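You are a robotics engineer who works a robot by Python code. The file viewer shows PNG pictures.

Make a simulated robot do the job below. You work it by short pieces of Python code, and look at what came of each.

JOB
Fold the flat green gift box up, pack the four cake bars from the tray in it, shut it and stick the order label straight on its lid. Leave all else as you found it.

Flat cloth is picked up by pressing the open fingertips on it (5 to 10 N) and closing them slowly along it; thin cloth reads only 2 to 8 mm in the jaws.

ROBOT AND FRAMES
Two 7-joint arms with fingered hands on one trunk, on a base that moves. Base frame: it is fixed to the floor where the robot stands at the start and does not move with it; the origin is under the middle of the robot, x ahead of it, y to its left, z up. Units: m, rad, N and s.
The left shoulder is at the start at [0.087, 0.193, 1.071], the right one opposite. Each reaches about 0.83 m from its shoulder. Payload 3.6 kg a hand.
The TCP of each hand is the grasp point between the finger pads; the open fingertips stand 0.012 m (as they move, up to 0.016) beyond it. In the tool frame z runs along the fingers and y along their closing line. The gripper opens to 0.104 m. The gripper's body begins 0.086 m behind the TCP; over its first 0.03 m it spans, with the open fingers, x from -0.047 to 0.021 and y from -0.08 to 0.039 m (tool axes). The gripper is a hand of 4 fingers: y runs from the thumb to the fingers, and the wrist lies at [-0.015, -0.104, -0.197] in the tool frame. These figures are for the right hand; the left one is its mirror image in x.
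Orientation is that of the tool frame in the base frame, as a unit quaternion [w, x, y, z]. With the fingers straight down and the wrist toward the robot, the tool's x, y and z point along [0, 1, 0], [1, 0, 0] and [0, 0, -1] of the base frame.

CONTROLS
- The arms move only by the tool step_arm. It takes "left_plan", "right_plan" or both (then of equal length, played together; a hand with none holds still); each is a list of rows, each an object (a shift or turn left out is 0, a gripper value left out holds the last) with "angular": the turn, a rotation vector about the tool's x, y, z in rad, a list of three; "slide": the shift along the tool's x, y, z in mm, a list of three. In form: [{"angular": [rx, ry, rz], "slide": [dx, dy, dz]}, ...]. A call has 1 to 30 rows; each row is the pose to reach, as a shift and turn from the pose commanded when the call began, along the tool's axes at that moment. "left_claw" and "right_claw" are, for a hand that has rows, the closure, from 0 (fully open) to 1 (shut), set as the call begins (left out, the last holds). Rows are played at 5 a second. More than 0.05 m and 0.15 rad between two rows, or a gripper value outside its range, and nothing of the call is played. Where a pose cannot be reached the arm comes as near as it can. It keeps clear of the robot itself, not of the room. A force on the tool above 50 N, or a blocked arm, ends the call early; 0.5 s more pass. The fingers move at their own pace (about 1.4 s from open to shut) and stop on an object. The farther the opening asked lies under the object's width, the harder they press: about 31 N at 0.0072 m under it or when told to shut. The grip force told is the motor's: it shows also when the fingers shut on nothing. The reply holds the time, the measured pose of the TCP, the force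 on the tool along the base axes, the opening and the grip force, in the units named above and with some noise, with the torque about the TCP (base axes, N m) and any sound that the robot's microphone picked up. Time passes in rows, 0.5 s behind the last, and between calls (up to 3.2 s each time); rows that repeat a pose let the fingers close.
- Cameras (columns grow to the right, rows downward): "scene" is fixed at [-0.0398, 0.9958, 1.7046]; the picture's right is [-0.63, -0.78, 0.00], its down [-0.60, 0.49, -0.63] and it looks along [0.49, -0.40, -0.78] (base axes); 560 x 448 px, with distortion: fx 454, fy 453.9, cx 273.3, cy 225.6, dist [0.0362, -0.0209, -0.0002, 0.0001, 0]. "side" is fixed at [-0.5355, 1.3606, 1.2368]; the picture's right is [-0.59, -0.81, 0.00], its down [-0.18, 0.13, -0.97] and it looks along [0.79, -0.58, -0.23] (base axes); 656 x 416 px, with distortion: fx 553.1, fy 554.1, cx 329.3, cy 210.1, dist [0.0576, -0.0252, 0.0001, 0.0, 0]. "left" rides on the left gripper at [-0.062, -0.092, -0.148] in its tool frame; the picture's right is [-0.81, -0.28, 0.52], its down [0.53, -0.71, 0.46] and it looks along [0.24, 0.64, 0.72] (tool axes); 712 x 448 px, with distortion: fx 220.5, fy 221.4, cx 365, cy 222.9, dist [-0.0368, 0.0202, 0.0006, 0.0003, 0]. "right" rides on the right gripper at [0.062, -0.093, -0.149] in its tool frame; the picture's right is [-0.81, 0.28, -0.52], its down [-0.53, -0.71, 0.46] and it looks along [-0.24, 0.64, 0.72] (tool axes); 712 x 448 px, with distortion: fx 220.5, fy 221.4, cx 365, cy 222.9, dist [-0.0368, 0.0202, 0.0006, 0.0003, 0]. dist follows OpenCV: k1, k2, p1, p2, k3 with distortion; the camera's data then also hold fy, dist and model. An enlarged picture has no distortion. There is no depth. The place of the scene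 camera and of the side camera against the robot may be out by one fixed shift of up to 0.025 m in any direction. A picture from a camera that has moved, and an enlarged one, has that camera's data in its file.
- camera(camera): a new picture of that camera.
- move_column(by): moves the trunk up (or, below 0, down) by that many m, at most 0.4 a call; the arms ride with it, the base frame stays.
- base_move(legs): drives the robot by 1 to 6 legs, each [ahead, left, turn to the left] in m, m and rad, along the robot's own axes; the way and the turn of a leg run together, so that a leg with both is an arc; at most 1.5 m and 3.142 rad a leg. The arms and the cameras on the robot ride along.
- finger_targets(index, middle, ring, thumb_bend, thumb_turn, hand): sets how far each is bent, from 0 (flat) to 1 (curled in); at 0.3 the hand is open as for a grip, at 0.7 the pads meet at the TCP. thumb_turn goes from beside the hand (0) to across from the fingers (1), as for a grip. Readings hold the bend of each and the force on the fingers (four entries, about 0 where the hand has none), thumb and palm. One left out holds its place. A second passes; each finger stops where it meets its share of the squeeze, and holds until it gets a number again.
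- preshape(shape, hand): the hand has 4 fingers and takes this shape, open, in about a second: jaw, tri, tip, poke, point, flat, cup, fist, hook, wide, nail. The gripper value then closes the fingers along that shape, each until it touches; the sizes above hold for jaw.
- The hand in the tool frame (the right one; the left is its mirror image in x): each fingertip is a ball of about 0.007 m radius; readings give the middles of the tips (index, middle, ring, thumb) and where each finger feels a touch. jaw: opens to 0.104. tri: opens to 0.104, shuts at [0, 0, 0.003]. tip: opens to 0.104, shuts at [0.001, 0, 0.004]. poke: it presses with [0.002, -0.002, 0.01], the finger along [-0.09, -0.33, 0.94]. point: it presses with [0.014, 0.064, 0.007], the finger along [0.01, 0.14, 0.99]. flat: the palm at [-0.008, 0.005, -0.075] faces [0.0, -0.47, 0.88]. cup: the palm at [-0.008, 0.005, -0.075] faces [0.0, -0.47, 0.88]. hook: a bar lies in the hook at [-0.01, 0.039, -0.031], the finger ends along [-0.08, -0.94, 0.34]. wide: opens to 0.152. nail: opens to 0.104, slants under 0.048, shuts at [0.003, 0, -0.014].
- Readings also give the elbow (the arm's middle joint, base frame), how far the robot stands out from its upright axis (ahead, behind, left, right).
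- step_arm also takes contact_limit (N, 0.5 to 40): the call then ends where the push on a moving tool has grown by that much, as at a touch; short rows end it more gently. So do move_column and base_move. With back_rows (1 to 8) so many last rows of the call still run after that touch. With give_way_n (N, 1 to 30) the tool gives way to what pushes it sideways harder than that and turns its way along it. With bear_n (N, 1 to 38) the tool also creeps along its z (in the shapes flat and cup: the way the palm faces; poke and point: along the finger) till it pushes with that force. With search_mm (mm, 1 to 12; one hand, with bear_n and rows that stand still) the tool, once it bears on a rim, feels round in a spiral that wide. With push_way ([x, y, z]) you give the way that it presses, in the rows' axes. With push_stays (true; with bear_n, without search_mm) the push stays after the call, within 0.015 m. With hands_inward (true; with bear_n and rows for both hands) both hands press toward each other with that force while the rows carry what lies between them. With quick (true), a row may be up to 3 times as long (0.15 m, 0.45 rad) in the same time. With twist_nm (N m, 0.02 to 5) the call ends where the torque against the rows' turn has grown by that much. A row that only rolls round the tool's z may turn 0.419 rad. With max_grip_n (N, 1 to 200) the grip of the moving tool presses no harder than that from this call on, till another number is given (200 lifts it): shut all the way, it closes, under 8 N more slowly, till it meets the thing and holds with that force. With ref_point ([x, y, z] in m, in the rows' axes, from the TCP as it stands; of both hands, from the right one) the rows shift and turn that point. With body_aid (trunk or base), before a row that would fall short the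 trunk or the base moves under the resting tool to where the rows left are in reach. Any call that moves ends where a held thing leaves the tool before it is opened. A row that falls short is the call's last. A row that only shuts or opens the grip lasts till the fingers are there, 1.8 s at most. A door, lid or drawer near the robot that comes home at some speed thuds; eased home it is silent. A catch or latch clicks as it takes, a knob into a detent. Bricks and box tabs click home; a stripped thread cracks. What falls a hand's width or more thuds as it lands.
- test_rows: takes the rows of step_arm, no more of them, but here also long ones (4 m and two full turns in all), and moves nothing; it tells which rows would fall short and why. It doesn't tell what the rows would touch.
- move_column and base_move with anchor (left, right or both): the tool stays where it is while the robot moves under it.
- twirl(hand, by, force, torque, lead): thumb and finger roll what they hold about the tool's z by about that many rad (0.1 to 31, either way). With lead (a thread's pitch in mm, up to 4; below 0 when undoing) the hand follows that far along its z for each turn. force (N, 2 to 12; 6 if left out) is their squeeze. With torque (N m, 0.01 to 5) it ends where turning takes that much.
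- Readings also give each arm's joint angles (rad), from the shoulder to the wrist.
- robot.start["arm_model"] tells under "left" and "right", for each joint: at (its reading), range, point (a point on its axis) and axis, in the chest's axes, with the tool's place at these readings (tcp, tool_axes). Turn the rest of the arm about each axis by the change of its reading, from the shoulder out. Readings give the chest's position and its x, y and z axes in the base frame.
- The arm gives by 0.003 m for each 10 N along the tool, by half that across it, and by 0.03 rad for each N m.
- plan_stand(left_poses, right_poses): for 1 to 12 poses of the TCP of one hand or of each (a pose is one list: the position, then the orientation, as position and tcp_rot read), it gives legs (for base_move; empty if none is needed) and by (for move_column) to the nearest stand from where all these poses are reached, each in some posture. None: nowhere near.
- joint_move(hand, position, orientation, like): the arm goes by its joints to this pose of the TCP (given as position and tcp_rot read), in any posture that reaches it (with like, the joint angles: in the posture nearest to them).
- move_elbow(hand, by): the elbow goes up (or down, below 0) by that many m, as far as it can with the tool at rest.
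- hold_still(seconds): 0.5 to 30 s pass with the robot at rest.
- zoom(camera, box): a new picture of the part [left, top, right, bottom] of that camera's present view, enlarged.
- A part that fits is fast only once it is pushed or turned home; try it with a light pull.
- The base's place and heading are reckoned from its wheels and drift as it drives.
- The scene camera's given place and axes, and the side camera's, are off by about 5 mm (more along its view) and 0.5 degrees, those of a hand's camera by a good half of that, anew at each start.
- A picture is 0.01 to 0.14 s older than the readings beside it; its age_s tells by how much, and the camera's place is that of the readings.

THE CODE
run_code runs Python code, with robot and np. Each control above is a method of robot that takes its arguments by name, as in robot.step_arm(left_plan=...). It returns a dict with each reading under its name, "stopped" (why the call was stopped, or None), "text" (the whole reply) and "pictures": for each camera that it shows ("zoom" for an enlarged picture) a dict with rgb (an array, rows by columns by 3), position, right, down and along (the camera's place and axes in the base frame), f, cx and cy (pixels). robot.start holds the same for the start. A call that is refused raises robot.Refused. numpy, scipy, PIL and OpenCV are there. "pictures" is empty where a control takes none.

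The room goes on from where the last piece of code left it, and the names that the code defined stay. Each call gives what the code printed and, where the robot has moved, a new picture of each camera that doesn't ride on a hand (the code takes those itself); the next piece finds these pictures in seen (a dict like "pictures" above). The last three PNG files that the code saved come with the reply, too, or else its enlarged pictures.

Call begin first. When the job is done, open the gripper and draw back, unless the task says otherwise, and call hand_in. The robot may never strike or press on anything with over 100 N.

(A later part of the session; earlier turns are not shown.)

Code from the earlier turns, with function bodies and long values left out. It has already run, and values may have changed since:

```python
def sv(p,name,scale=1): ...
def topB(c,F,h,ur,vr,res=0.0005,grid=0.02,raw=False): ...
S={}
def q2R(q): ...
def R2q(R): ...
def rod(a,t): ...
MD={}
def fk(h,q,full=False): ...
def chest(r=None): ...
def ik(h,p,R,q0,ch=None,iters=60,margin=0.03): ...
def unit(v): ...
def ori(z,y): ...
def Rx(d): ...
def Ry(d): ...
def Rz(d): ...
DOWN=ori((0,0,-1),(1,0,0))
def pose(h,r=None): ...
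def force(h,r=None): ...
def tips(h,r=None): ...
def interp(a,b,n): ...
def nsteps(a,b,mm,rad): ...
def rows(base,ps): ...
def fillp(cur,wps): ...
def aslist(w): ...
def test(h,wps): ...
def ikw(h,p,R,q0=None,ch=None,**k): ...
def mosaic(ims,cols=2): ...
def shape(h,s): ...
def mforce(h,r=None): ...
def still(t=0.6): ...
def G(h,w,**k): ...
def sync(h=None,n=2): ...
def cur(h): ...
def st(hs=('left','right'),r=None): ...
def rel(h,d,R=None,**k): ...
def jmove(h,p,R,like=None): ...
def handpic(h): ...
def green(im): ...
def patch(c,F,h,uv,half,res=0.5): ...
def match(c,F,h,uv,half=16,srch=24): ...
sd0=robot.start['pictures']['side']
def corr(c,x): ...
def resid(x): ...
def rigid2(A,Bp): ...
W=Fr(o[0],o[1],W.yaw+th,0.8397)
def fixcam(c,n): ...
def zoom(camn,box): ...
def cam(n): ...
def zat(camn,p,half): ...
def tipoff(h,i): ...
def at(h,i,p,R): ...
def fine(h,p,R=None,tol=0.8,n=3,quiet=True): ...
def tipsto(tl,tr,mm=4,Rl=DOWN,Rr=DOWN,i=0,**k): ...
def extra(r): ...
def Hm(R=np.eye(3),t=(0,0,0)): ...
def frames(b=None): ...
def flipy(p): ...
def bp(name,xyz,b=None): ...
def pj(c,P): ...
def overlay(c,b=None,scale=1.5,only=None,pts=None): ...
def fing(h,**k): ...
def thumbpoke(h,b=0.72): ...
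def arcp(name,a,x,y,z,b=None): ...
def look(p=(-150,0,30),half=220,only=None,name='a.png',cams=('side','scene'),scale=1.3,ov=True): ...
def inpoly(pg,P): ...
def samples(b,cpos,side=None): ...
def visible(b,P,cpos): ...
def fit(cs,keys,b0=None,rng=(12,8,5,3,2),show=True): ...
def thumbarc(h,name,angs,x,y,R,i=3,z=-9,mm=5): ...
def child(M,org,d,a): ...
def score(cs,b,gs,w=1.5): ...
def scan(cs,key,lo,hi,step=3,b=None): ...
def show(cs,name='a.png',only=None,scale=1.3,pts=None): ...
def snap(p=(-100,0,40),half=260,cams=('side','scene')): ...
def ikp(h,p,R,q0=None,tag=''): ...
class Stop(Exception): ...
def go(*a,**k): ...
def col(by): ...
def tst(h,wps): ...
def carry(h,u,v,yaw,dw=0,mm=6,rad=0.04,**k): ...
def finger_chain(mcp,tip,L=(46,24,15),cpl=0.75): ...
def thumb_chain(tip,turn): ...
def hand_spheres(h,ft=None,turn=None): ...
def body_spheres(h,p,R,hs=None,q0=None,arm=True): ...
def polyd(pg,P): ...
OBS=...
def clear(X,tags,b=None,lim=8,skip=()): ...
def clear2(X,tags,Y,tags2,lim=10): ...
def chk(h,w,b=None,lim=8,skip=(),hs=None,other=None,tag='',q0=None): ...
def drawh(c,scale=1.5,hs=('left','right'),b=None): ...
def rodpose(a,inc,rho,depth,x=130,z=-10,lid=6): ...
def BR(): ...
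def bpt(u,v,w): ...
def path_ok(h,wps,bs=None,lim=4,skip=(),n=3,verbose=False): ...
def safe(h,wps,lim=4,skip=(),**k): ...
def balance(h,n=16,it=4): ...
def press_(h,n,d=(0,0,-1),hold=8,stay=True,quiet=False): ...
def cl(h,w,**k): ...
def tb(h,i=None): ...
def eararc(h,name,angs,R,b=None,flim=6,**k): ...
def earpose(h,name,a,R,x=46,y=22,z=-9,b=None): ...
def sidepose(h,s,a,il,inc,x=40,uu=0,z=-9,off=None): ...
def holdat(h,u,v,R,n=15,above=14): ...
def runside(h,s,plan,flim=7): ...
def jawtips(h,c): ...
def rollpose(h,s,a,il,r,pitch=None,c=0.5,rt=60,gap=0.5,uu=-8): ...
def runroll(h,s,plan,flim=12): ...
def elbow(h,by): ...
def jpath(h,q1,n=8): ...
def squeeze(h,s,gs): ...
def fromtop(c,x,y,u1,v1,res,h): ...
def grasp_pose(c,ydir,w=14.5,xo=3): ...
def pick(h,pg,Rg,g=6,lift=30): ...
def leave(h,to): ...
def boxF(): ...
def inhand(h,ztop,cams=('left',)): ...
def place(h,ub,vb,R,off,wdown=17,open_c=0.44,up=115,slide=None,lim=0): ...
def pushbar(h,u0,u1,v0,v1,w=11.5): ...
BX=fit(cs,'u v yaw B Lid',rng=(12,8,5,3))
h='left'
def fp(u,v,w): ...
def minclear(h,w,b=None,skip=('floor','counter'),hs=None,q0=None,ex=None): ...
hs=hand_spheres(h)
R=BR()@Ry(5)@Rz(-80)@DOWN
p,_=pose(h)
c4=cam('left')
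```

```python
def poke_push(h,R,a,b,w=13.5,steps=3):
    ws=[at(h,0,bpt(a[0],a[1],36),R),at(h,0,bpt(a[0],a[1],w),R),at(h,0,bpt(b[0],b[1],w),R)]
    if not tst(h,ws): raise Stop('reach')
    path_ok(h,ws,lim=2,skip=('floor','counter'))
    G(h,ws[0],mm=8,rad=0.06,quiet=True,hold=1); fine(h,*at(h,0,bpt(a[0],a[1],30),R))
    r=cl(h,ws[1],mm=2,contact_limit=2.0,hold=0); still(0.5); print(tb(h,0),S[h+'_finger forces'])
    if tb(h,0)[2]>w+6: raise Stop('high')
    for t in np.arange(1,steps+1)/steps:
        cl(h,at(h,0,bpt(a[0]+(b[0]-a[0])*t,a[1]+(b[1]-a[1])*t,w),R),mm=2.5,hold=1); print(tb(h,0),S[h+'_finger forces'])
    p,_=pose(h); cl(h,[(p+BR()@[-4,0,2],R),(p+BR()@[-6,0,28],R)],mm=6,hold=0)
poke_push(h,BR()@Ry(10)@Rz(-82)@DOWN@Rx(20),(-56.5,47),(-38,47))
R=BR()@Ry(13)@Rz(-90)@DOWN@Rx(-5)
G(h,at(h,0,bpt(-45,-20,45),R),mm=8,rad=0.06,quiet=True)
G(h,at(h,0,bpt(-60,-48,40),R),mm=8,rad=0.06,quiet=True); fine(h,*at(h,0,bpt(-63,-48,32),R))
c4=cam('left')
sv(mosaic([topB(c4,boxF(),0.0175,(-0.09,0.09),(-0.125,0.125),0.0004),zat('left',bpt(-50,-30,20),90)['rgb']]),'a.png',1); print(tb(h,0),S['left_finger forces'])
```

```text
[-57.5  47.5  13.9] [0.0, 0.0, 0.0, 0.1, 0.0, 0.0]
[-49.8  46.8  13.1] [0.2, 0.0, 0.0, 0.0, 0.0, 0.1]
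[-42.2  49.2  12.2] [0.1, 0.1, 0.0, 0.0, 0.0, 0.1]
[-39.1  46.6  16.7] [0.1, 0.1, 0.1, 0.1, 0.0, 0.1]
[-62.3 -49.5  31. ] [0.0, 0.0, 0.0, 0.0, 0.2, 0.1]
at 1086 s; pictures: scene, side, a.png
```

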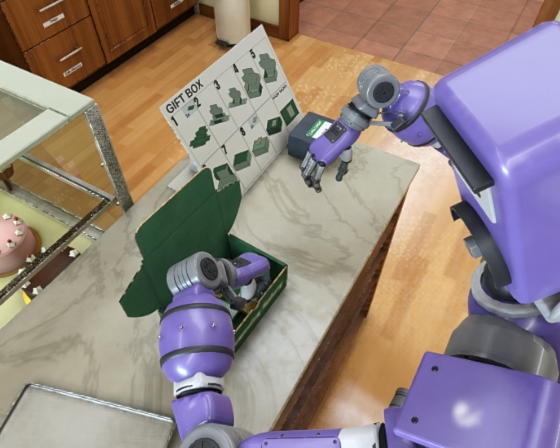

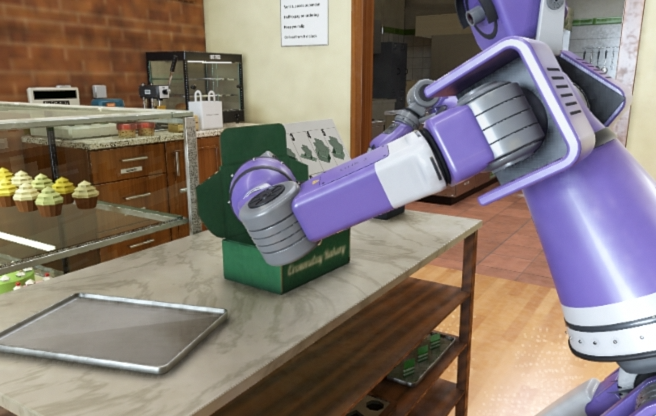

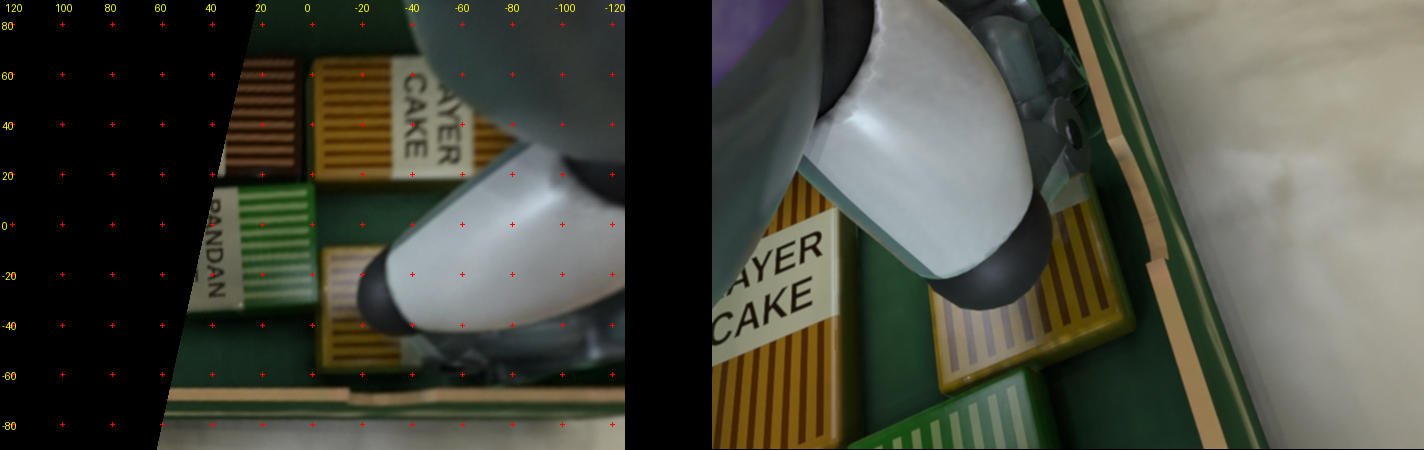

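```python
poke_push(h,R,(-63.5,-49),(-38.5,-48),steps=4)
p,_=pose(h); G(h,[(p+BR()@[0,10,50],R),(p+BR()@[-10,20,110],R),(bpt(-30,60,165),BR()@Rz(-30)@DOWN),(bpt(-20,100,160),BR()@DOWN)],mm=16,quiet=True,hold=1); cL=cam('left')
safe(h,[(np.array([-10,320,150.]),DOWN)],mm=22,quiet=True)
cs=snap(bpt(20,0,120),300); BX.update(fit(cs,'u v yaw B Lid DL DR T'))
c1=zat('scene',bpt(0,0,20),150)
sv(mosaic([topB(c,boxF(),0.0175,(-0.09,0.09),(-0.125,0.125),0.0004) for c in (c1,cL)]),'a.png',1)
```

```text
[-64.  -49.9  14.4] [0.1, 0.0, 0.0, 0.0, 0.0, 0.0]
[-57.5 -49.2  14.5] [0.1, 0.1, 0.0, 0.1, 0.0, 0.0]
[-51.9 -48.3  11.6] [0.3, 0.1, 0.0, 0.1, 0.0, 0.0]
[-44.2 -50.5  12.3] [0.2, 0.1, 0.0, 0.0, 0.0, 0.0]
[-38.  -47.6  13.2] [0.1, 0.1, 0.0, 0.1, 0.0, 0.0]
fit u=-8.9(0.2) v=43.0(0.2) yaw=-2.6(0.1) B=87.0(0.4) Lid=0.7(0.6) DL=2.7(0.8) DR=-0.5(0.6) T=-0.0(0.6) n [94, 234] med 0.40
at 1103 s; pictures: scene, side, a.png
```

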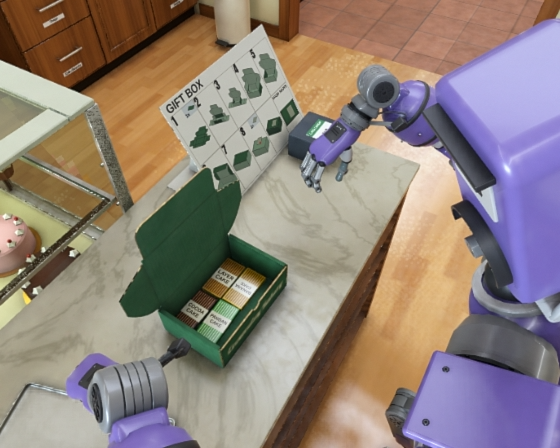

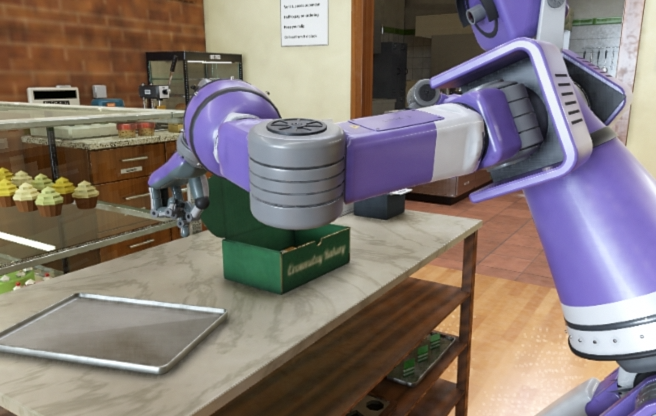

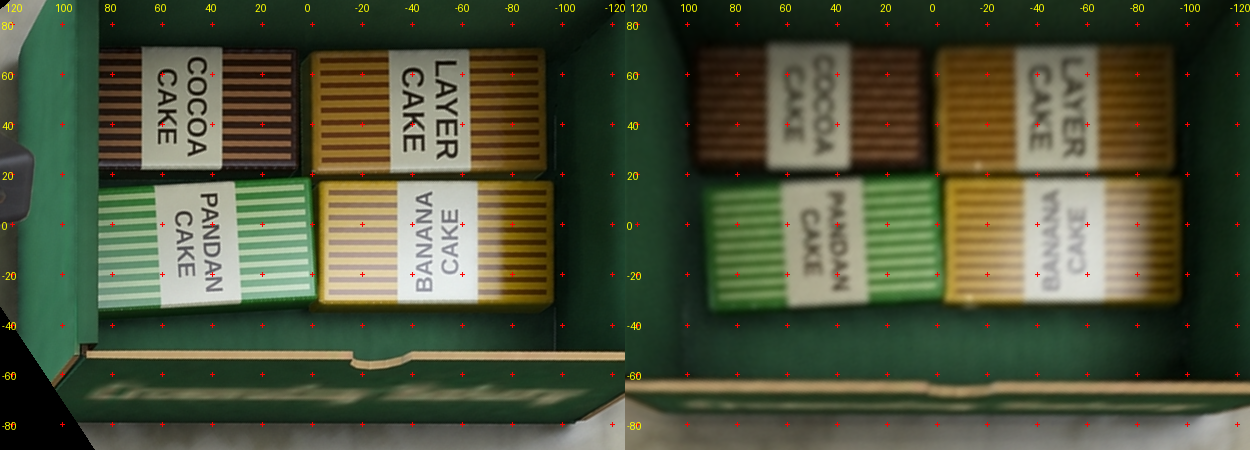

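```python
def traycmp(name='a.png'):
    a=topB([fixcam(sd0,'side')],W,0.014,(-0.18,0.26),(0.24,0.62),0.0007,grid=0.05)
    b=topB([cam('side')],W,0.014,(-0.18,0.26),(0.24,0.62),0.0007,grid=0.05)
    sv(mosaic([a,b,(a//2+b//2)]),name,1)
traycmp()
```

```text
at 1103 s; pictures: a.png
```

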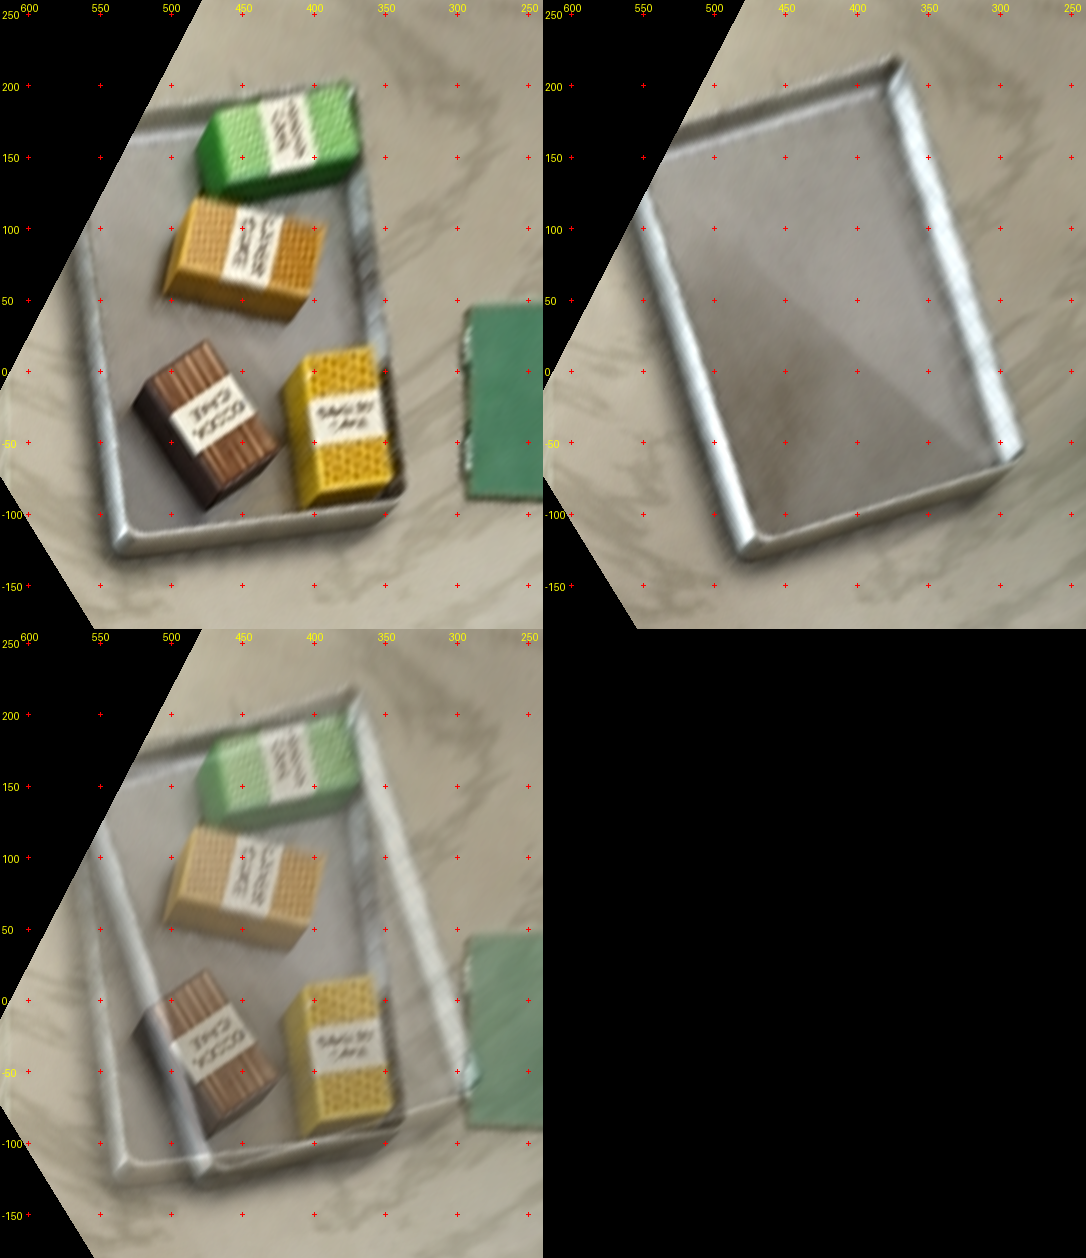

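```python
R=Rz(0)@DOWN@Rx(-5)
ws=[at(h,0,(-8,280,60),R),at(h,0,(-8,280,13),R),at(h,0,(-14,338,13),R)]
print(path_ok(h,ws,lim=5,skip=('tray',)),tst(h,ws))
G(h,ws[0],mm=16,quiet=True,hold=1); fine(h,*at(h,0,(-8,280,30),R)); cl(h,ws[1],mm=3,contact_limit=2.5,hold=0); still(0.5); print(tips(h)[0].round(1),S['left_finger forces'])
for t in (0.4,0.7,0.92):
    cl(h,at(h,0,(-8-6*t,280+58*t,13),R),mm=3,hold=1); print(tips(h)[0].round(1),S['left_finger forces'])
p,_=pose(h); cl(h,[(p+[0,-8,2],R),(p+[0,-15,50],R),(p+[-20,-60,120],R)],mm=12,hold=1)
traycmp()
```

```text
True True
[ -9.9 280.9  12.9] [0.0, 0.1, 0.0, 0.1, 0.1, 0.1]
[-10.6 303.8  12.6] [0.6, 0.1, 0.0, 0.0, 0.0, 0.1]
[-12.6 318.7  12.1] [0.8, 0.0, 0.0, 0.0, 0.0, 0.0]
[-12.5 332.4  13.2] [0.7, 0.0, 0.0, 0.0, 0.0, 0.0]
at 1117 s; pictures: scene, side, a.png
```

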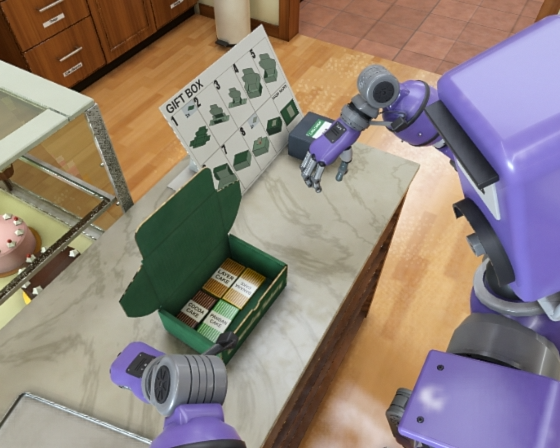

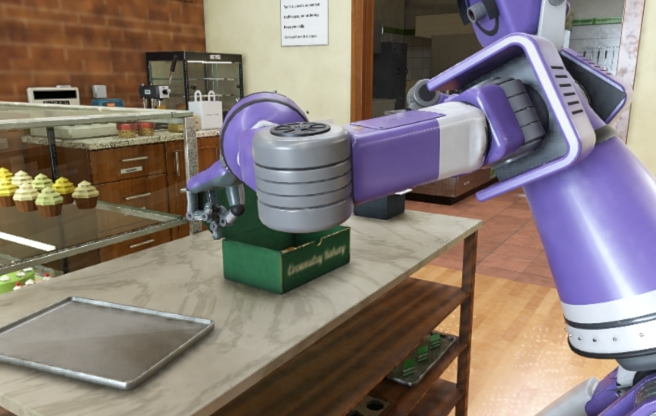

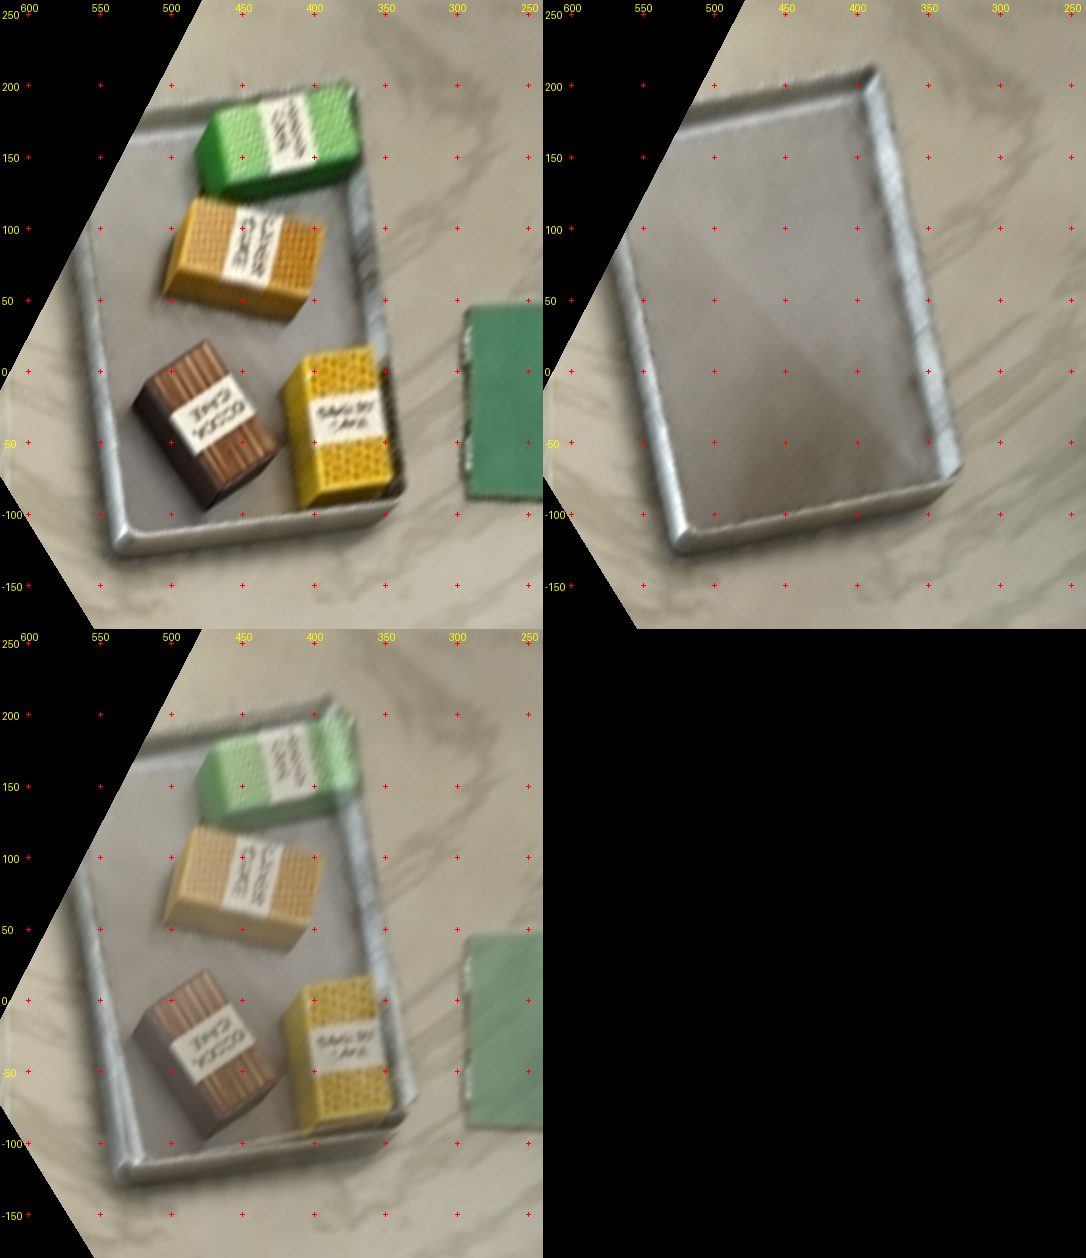

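```python
OBS['tray']=(np.array([[-78.,325],[218,384],[178,588],[-122,530]]),0,20)
a=zoom('scene',[150,20,310,200]); b=zoom('scene',[205,105,305,200])
c=zat('scene',(50,-500,70),110); d=zat('side',(50,-500,70),130)
sv(mosaic([a['rgb'],b['rgb'],c['rgb'],d['rgb']]),'a.png',1.2); print(a['rgb'].shape)
```

```text
(445, 560, 3)
at 1117 s; pictures: a.png
```

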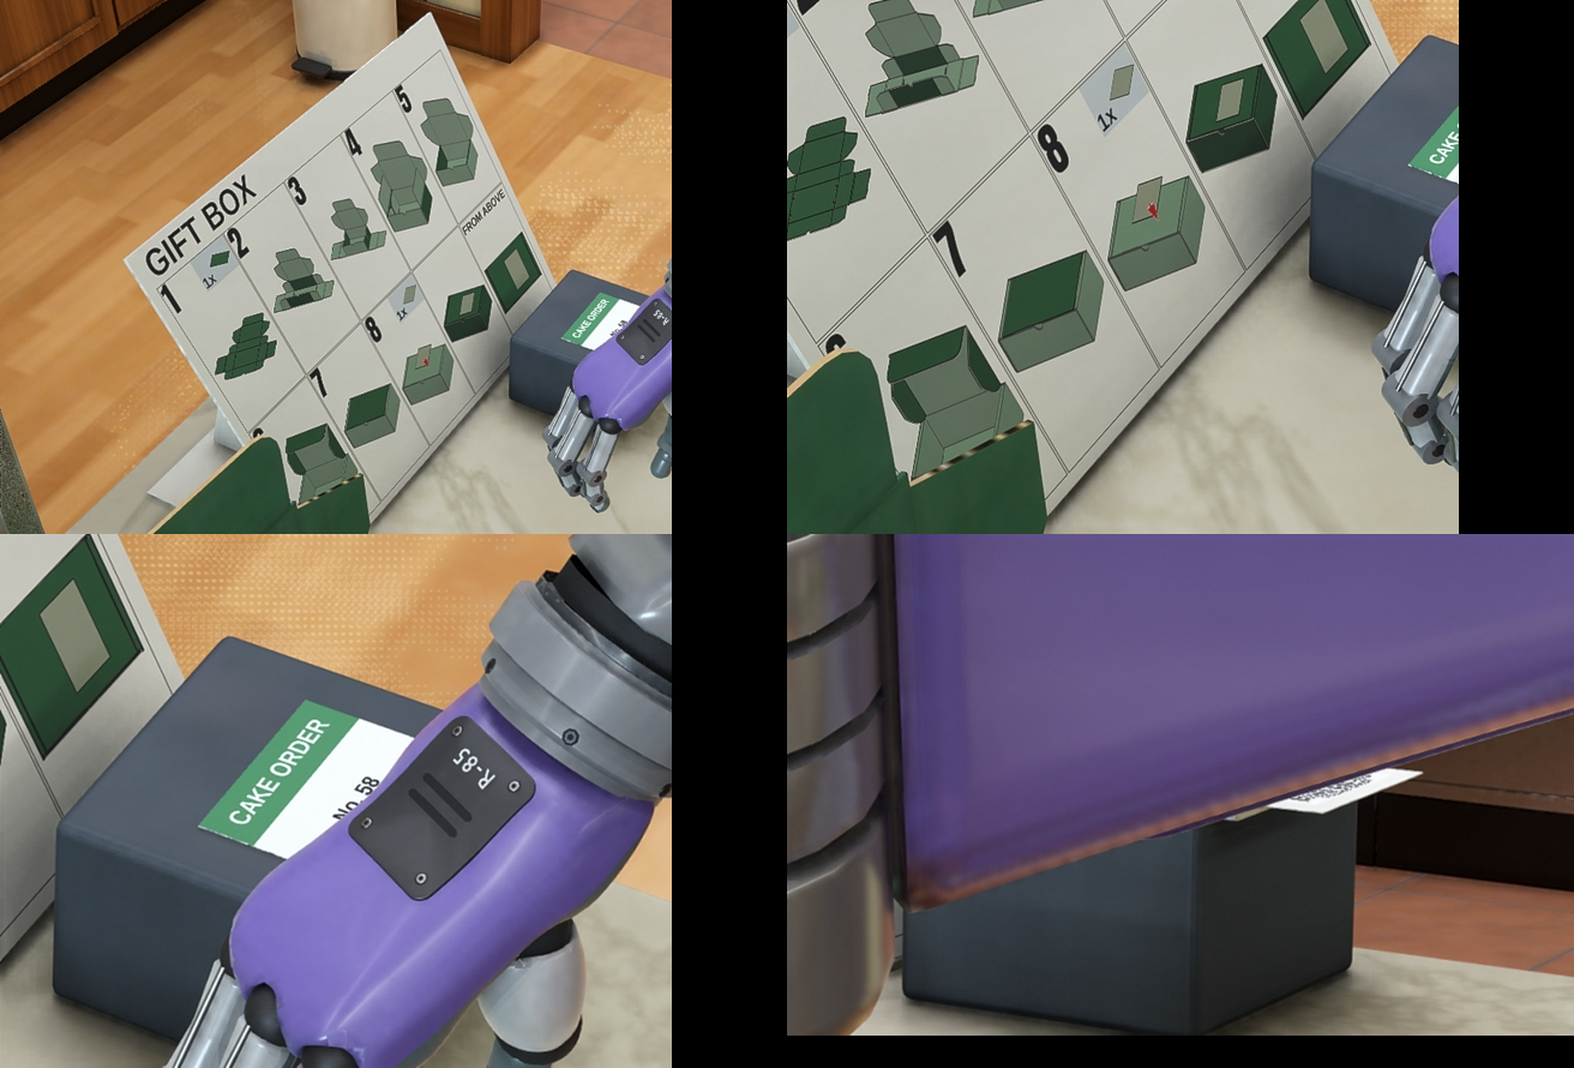

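```python
shape('left','jaw'); G('left',(None,None),c=0.6,hold=3,quiet=True); sync('left')
def tuckpose(th,phi,r=58,v=10,lid=None,b=None):
    b=dict(b or BX,T=th); 
    if lid is not None: b['Lid']=lid
    R=BR()@Ry(-phi)@DOWN; return (bp('T',(r,v,0),b)-R@np.array([0,0,3.5]),R),b
Rh=BR()@Rz(90)@DOWN; ph=bpt(-10,-110,62)
q=chk('right',(ph,Rh),lim=10,skip=('SR','IR','PR','FR','BR'))
Y=body_spheres('right',ph,Rh)
q=None
for th,phi in ((0,-3),(15,18),(30,32),(50,45),(70,56),(85,65),(102,76)):
    w,b=tuckpose(th,phi); q=chk('left',w,b=b,lim=15,skip=('T',),other=Y,tag=str(th),q0=q); print('    ',np.round(q,2))
print(tst('left',[(tuckpose(0,-3)[0][0]+[-60,150,40],DOWN),(tuckpose(0,-3)[0][0]+[0,0,40],DOWN)]+[tuckpose(th,phi)[0] for th,phi in ((0,-3),(15,18),(30,32),(50,45),(70,56),(85,65),(102,76))]))
print((W.l(S['chest position'])*1000).round(), S['trunk travel left (down, up)'])
```

```text
r [-24. -66.  62.]  {}
0 l [ 79.  49. 286.]  {}
     [ 2.07  0.37 -1.06  1.45  1.01 -1.73  0.86]
15 l [ 63.  50. 285.]  {}
     [ 1.98  0.54 -1.11  1.9   0.72 -1.62  1.09]
30 l [ 48.  50. 280.]  {}
     [ 1.91  0.62 -1.19  2.14  0.43 -1.59  1.24]
50 l [ 31.  51. 267.]  {}
     [ 1.81  0.67 -1.3   2.3   0.07 -1.59  1.36]
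70 l [ 19.  52. 250.]  {}
     [ 1.71  0.7  -1.44  2.35 -0.31 -1.58  1.45]
85 l [ 15.  52. 235.]  {}
     [ 1.63  0.7  -1.54  2.31 -0.62 -1.55  1.54]
102 l [ 15.  52. 217.]  {}
     [ 1.54  0.68 -1.63  2.19 -0.96 -1.54  1.67]
True
[-479.   -3.  340.] [-0.404, 0.132]
at 1121 s; pictures: scene, side
```

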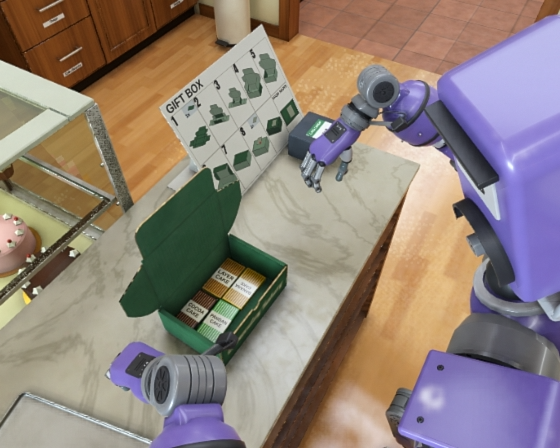

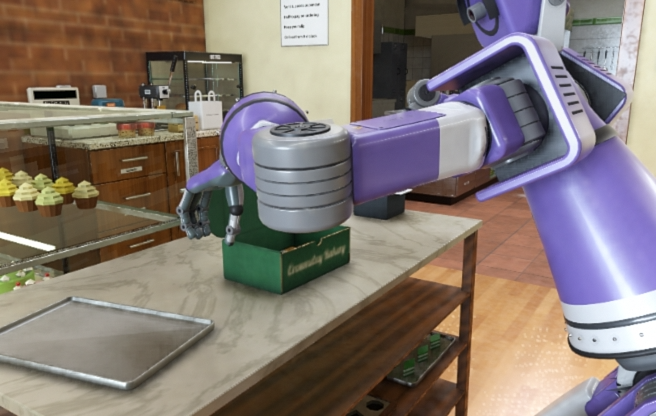

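```python
sync(); print(S['right_opening'],np.array(S['right_fingertips'])*1000)
safe('right',[(ph+[-20,-40,90],Rh),(ph+[0,0,55],Rh)],mm=18,quiet=True,hold=1,c=0.6); fine('right',ph+[0,0,40],Rh)
path_ok('right',[(ph,Rh)],lim=4)
G('right',(ph,Rh),mm=8,quiet=True,hold=1); fine('right',ph,Rh)
G('right',(None,None),c=1,hold=7,max_grip_n=16); print(tb('right').tolist())
w0,_=tuckpose(0,-3)
safe('left',[(np.array([-40,240,250.]),DOWN),(w0[0]+[-60,120,50],DOWN),(w0[0]+[0,0,40],w0[1])],mm=20,quiet=True,hold=1); fine('left',w0[0]+[0,0,30],w0[1])
cs=snap(bpt(40,0,200),220,cams=('side','scene','left')); print(fit(cs[:2],'u v yaw B Lid T')); show(cs,'a.png',only=('T','Lid','DL','DR','B'),scale=1.1)
```

```text
0.0413 [[  6.5  28.5   3.5]
 [-11.5  27.8   4.4]
 [-27.   28.1   1.4]
 [ -1.5 -29.    2.6]]
R p[-22.1 -66.4  60.2] z[-0. -0. -1.] y[ 0.04  1.   -0.  ] F[-0.1 -0.   0.1] op 5.5 g 16.5 ff[8.3, 4.1, 1.4, 0.0, 14.3, 0.1] q[ 1.31  0.45 -0.64  1.61  1.32 -1.57 -0.77]
[[-13.8, -102.3, 57.0], [3.2, -101.1, 56.8], [19.5, -100.9, 59.7], [-7.3, -120.7, 57.1]]
fit u=-8.3(0.2) v=41.5(0.3) yaw=-2.9(0.1) B=87.8(0.3) Lid=-0.3(0.5) T=0.5(0.8) n [118, 122] med 0.32
{'u': -8.333806195995608, 'v': 41.470860895547155, 'yaw': -2.903629053661563, 'F': 90.37431925483307, 'FL': 90, 'FR': 90, 'B': 87.79717232936913, 'BL': 90, 'BR': 90, 'Lid': -0.3401491188024725, 'DL': 2.741493752469006, 'DR': -0.4533275315707809, 'T': 0.5403996275776768, 'SL': 89.40927885458501, 'SR': 90, 'IL': 180, 'IR': 180}
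at 1140 s; pictures: scene, side, a.png
```

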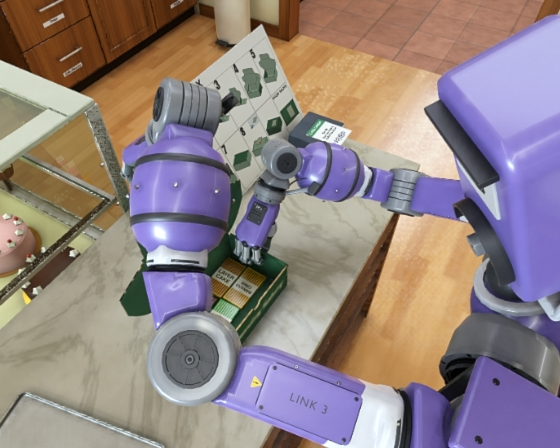

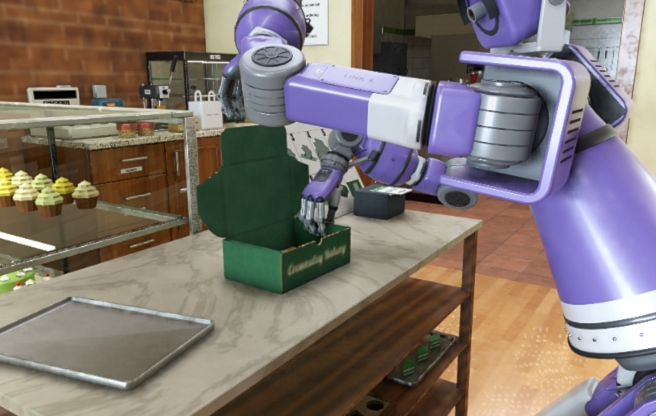

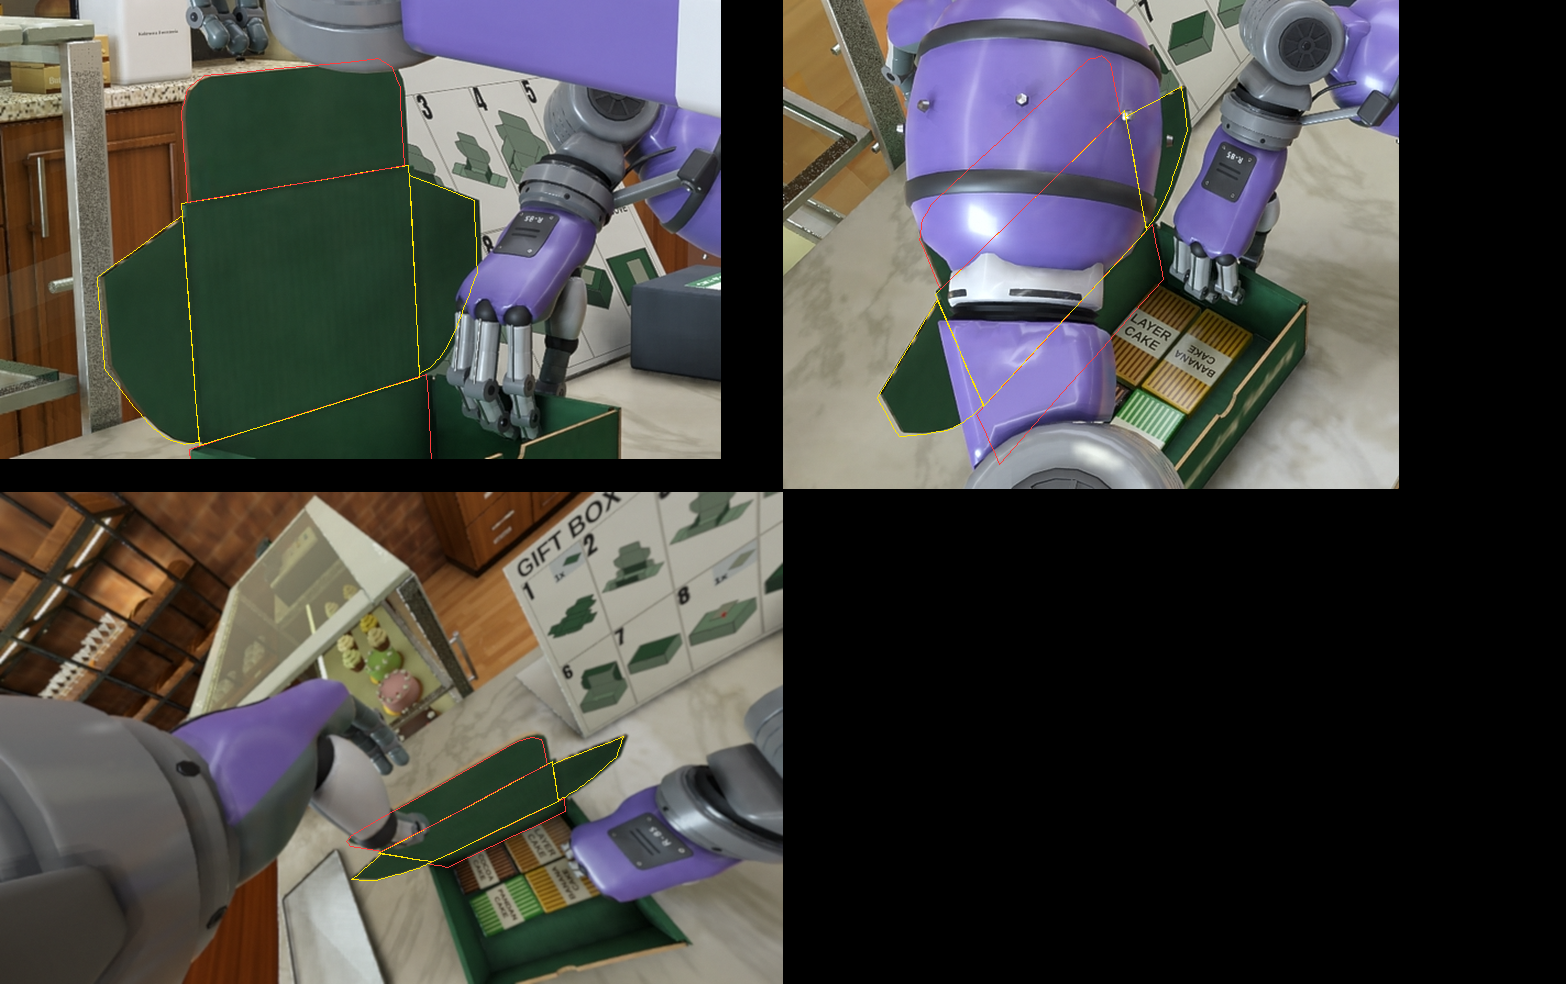

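```python
BX.update(fit(cs[:2],'u v yaw B Lid T',show=False))
press_('right',6,hold=5,quiet=True); print(S['right_finger forces'],tb('right').tolist())
w0,_=tuckpose(0,0,r=56)
G('left',w0,mm=8,quiet=True,hold=1); fine('left',*w0)
G('left',(None,None),c=1,hold=7,max_grip_n=14); print(S.get('left_touch'))
for th,phi in ((12,14),(25,27),(38,37),(50,45)):
    w,b=tuckpose(th,phi,r=56,lid=1); cl('left',w,mm=4,rad=0.06,hold=1); print(th,(pose('left')[0]-w[0]).round(1),force('left').round(1),S['left_finger forces'],S['left_opening'])
cs=snap(bpt(40,0,180),230); b=fit(cs,'u v yaw B Lid T',dict(BX,T=50)); BX.update(b); show(cs,'a.png',only=('T','Lid','DL','DR','B'),scale=1.1)
```

```text
[8.5, 4.4, 1.9, 0.0, 15.4, 0.0] [[-13.9, -100.4, 56.5], [3.1, -98.5, 56.3], [17.5, -98.6, 58.9], [-8.8, -119.2, 57.1]]
L p[ 79.7  47.4 283.9] z[ 0.    0.01 -1.  ] y[ 1.   -0.06  0.  ] F[-0.   0.2 -0. ] op 0.0 g 14.0 ff[7.4, 2.9, 2.4, 0.0, 12.7, 0.0] q[ 2.09  0.41 -1.13  1.51  1.02 -1.66  0.91]
[[-0.0062, -0.001, 0.0047], [0.0105, -0.0007, 0.0031], [0.0282, -0.0013, -0.0003], [0.0, -0.0036, 0.0037]]
12 [-0.5  2.4  1.1] [-0.2 -1.4  0. ] [7.5, 3.0, 3.2, 0.1, 13.9, 0.0] 0.0
25 [0.4 1.3 3.8] [0.2 3.  4. ] [8.2, 3.5, 4.0, 0.0, 15.4, 0.0] 0.0
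38 [-0.6  1.1  5.7] [-1.8  7.  13.4] [10.4, 3.8, 5.0, 0.1, 16.0, 0.1] 0.0003
50 [ 1.1 -1.7 -3.3] [-1.1  3.1  7.9] [10.0, 4.6, 2.3, 0.1, 12.2, 0.0] 0.0002
fit u=-8.0(0.4) v=40.9(0.3) yaw=-4.0(0.1) B=85.3(0.4) Lid=4.7(0.6) T=50.8(0.6) n [81, 126] med 0.33
at 1154 s; pictures: scene, side, a.png
```

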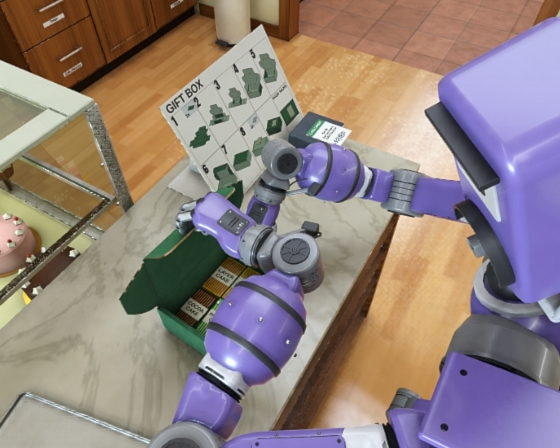

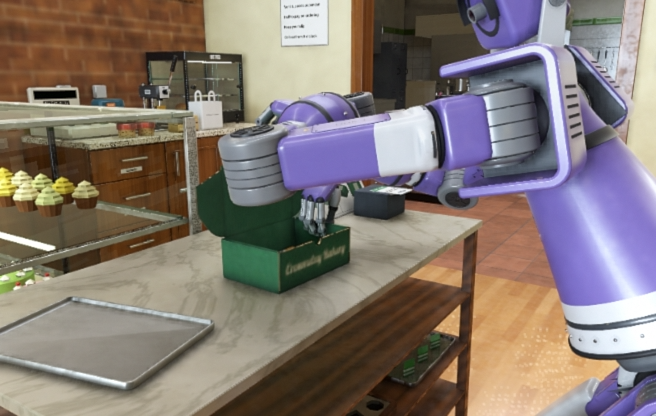

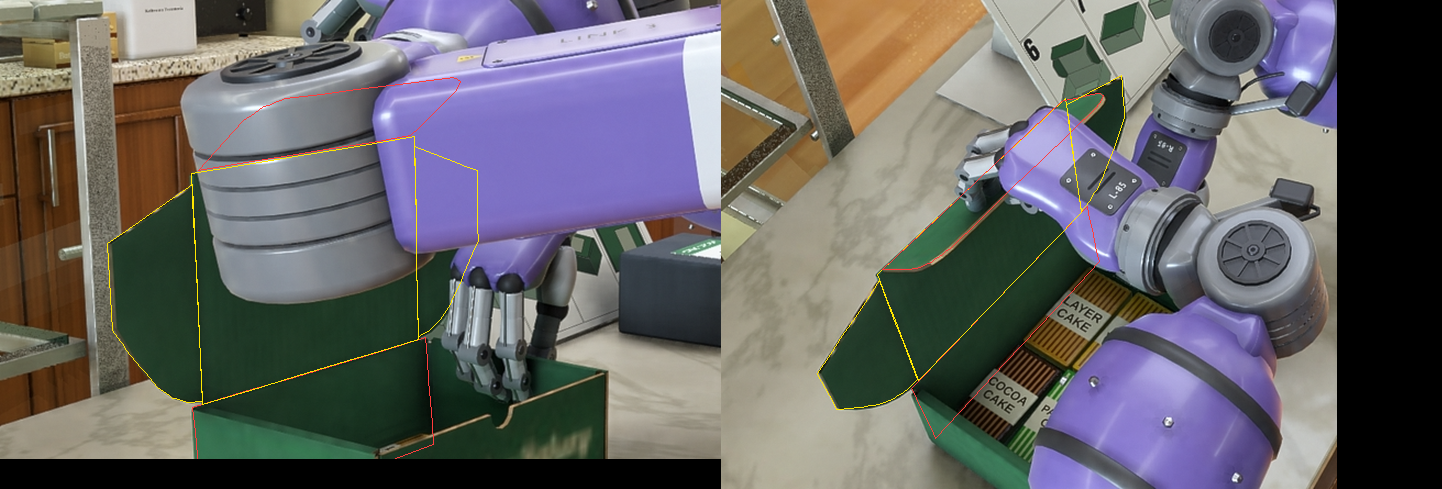

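```python
def inpanel(name,P,b=None):
    M=frames(b)[name]; return (np.array(P)-M[:3,3])@M[:3,:3]
t=tips('left'); a=inpanel('T',(t[0]+t[3])/2); print(a.round(1)); r_=float(a[0]); v_=float(a[1]+4)
for th,phi in ((63,53),(76,61),(89,69),(101,76)):
    w,b=tuckpose(th,phi,r=r_,v=v_); cl('left',w,mm=4,rad=0.06,hold=1); print(th,(pose('left')[0]-w[0]).round(1),force('left').round(1),S['left_finger forces'],S['left_opening'],S['right_finger forces'])
cs=snap(bpt(40,0,160),230); b=fit(cs,'u v yaw B Lid T',dict(BX,T=100)); BX.update(b); show(cs,'a.png',only=('T','Lid','DL','DR','B'),scale=1.1)
```

```text
[54.8  7.7  1.6]
63 [-1.7 -1.3 -1.5] [-0.6  2.8  5.8] [10.7, 4.2, 1.9, 0.0, 12.3, 0.0] 0.0 [9.6, 4.1, 1.8, 0.1, 15.1, 0.0]
76 [ 0.2 -2.3  0.2] [-0.3  0.   5.6] [11.0, 4.3, 1.8, 0.0, 11.7, 0.0] 0.0 [9.7, 4.3, 1.7, 0.0, 15.1, 0.1]
89 [-0.3 -0.4  1. ] [-1.3 -4.4  5.7] [11.6, 5.1, 1.3, 0.0, 12.5, 0.0] 0.0 [9.4, 4.4, 2.1, 0.0, 14.7, 0.1]
101 [-1.4 -0.4 -0. ] [-2.6 -6.7  7.5] [13.6, 6.3, 1.3, 0.1, 14.0, 0.1] 0.0 [9.3, 4.6, 2.2, 0.1, 14.9, 0.0]
fit u=-5.7(0.3) v=40.0(0.3) yaw=-3.8(0.1) B=87.0(0.4) Lid=3.1(0.6) T=102.9(0.4) n [76, 161] med 0.48
at 1159 s; pictures: scene, side, a.png
```

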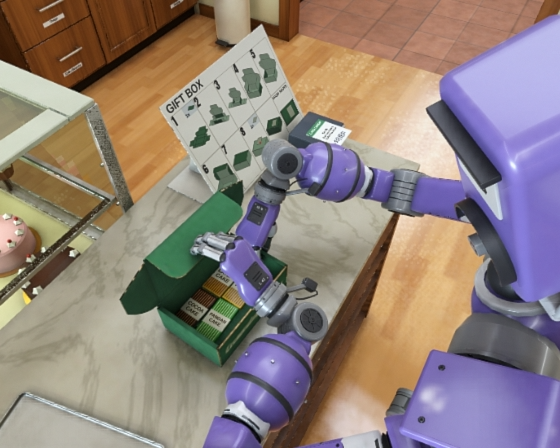

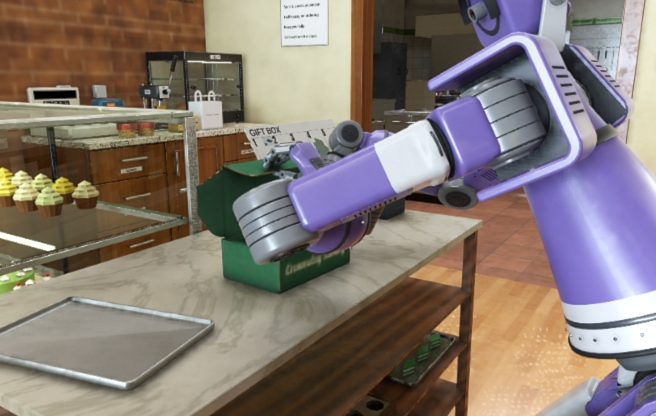

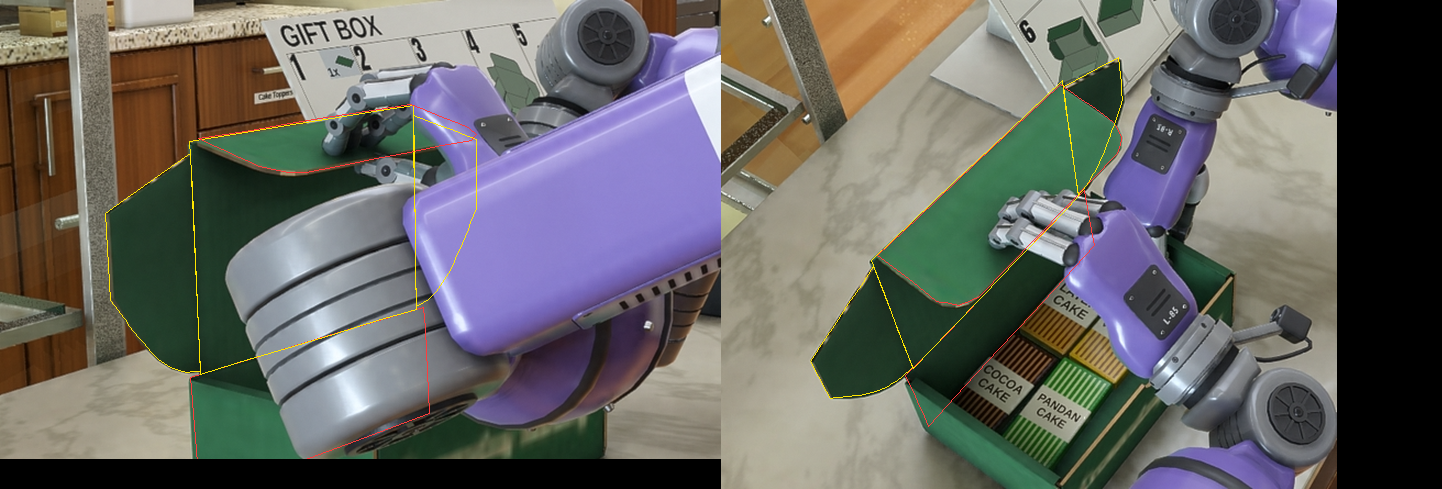

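```python
for th,phi in ((90,72),(79,68)):
    w,b=tuckpose(th,phi,r=r_,v=v_); cl('left',w,mm=4,rad=0.06,hold=1); print(th,force('left').round(1),S['left_finger forces'])
G('left',(None,None),c=0.65,hold=5,quiet=True); print(S['left_finger forces'])
p,R=pose('left'); cl('left',[(p-R[:,2]*45+[0,0,8],R),(p+[-70,70,50],BR()@Ry(-50)@DOWN),(np.array([-70,290,230.]),DOWN)],mm=16,hold=1)
cs=snap(bpt(40,0,160),230); b=scan(cs,'T',50,100,3); b=fit(cs,'u v yaw B Lid T DL DR',b); BX.update(b); show(cs,'a.png',only=('T','Lid','DL','DR','B'),scale=1.1)
```

```text
90 [-1.5 -5.7  4.5] [11.4, 3.3, 1.4, 0.0, 12.2, 0.1]
79 [-0.8 -6.1  1.7] [9.1, 2.9, 1.5, 0.1, 11.6, 0.0]
[0.0, 0.0, 0.0, 0.0, 0.1, 0.0]
  >> left hand out of reach, approached as far as the arm can: row 6 (row 6: joint 4 at its end (1 is at the shoulder); short by 0.017 m and 0.07 rad)
  !! left off by 228.5 mm 1.114 rad
fit u=-6.6(0.4) v=41.4(0.3) yaw=-4.0(0.1) B=85.4(0.5) Lid=2.3(0.8) T=68.6(0.4) DL=5.4(0.6) DR=-0.1(0.8) n [137, 144] med 0.33
at 1166 s; pictures: scene, side, a.png
```

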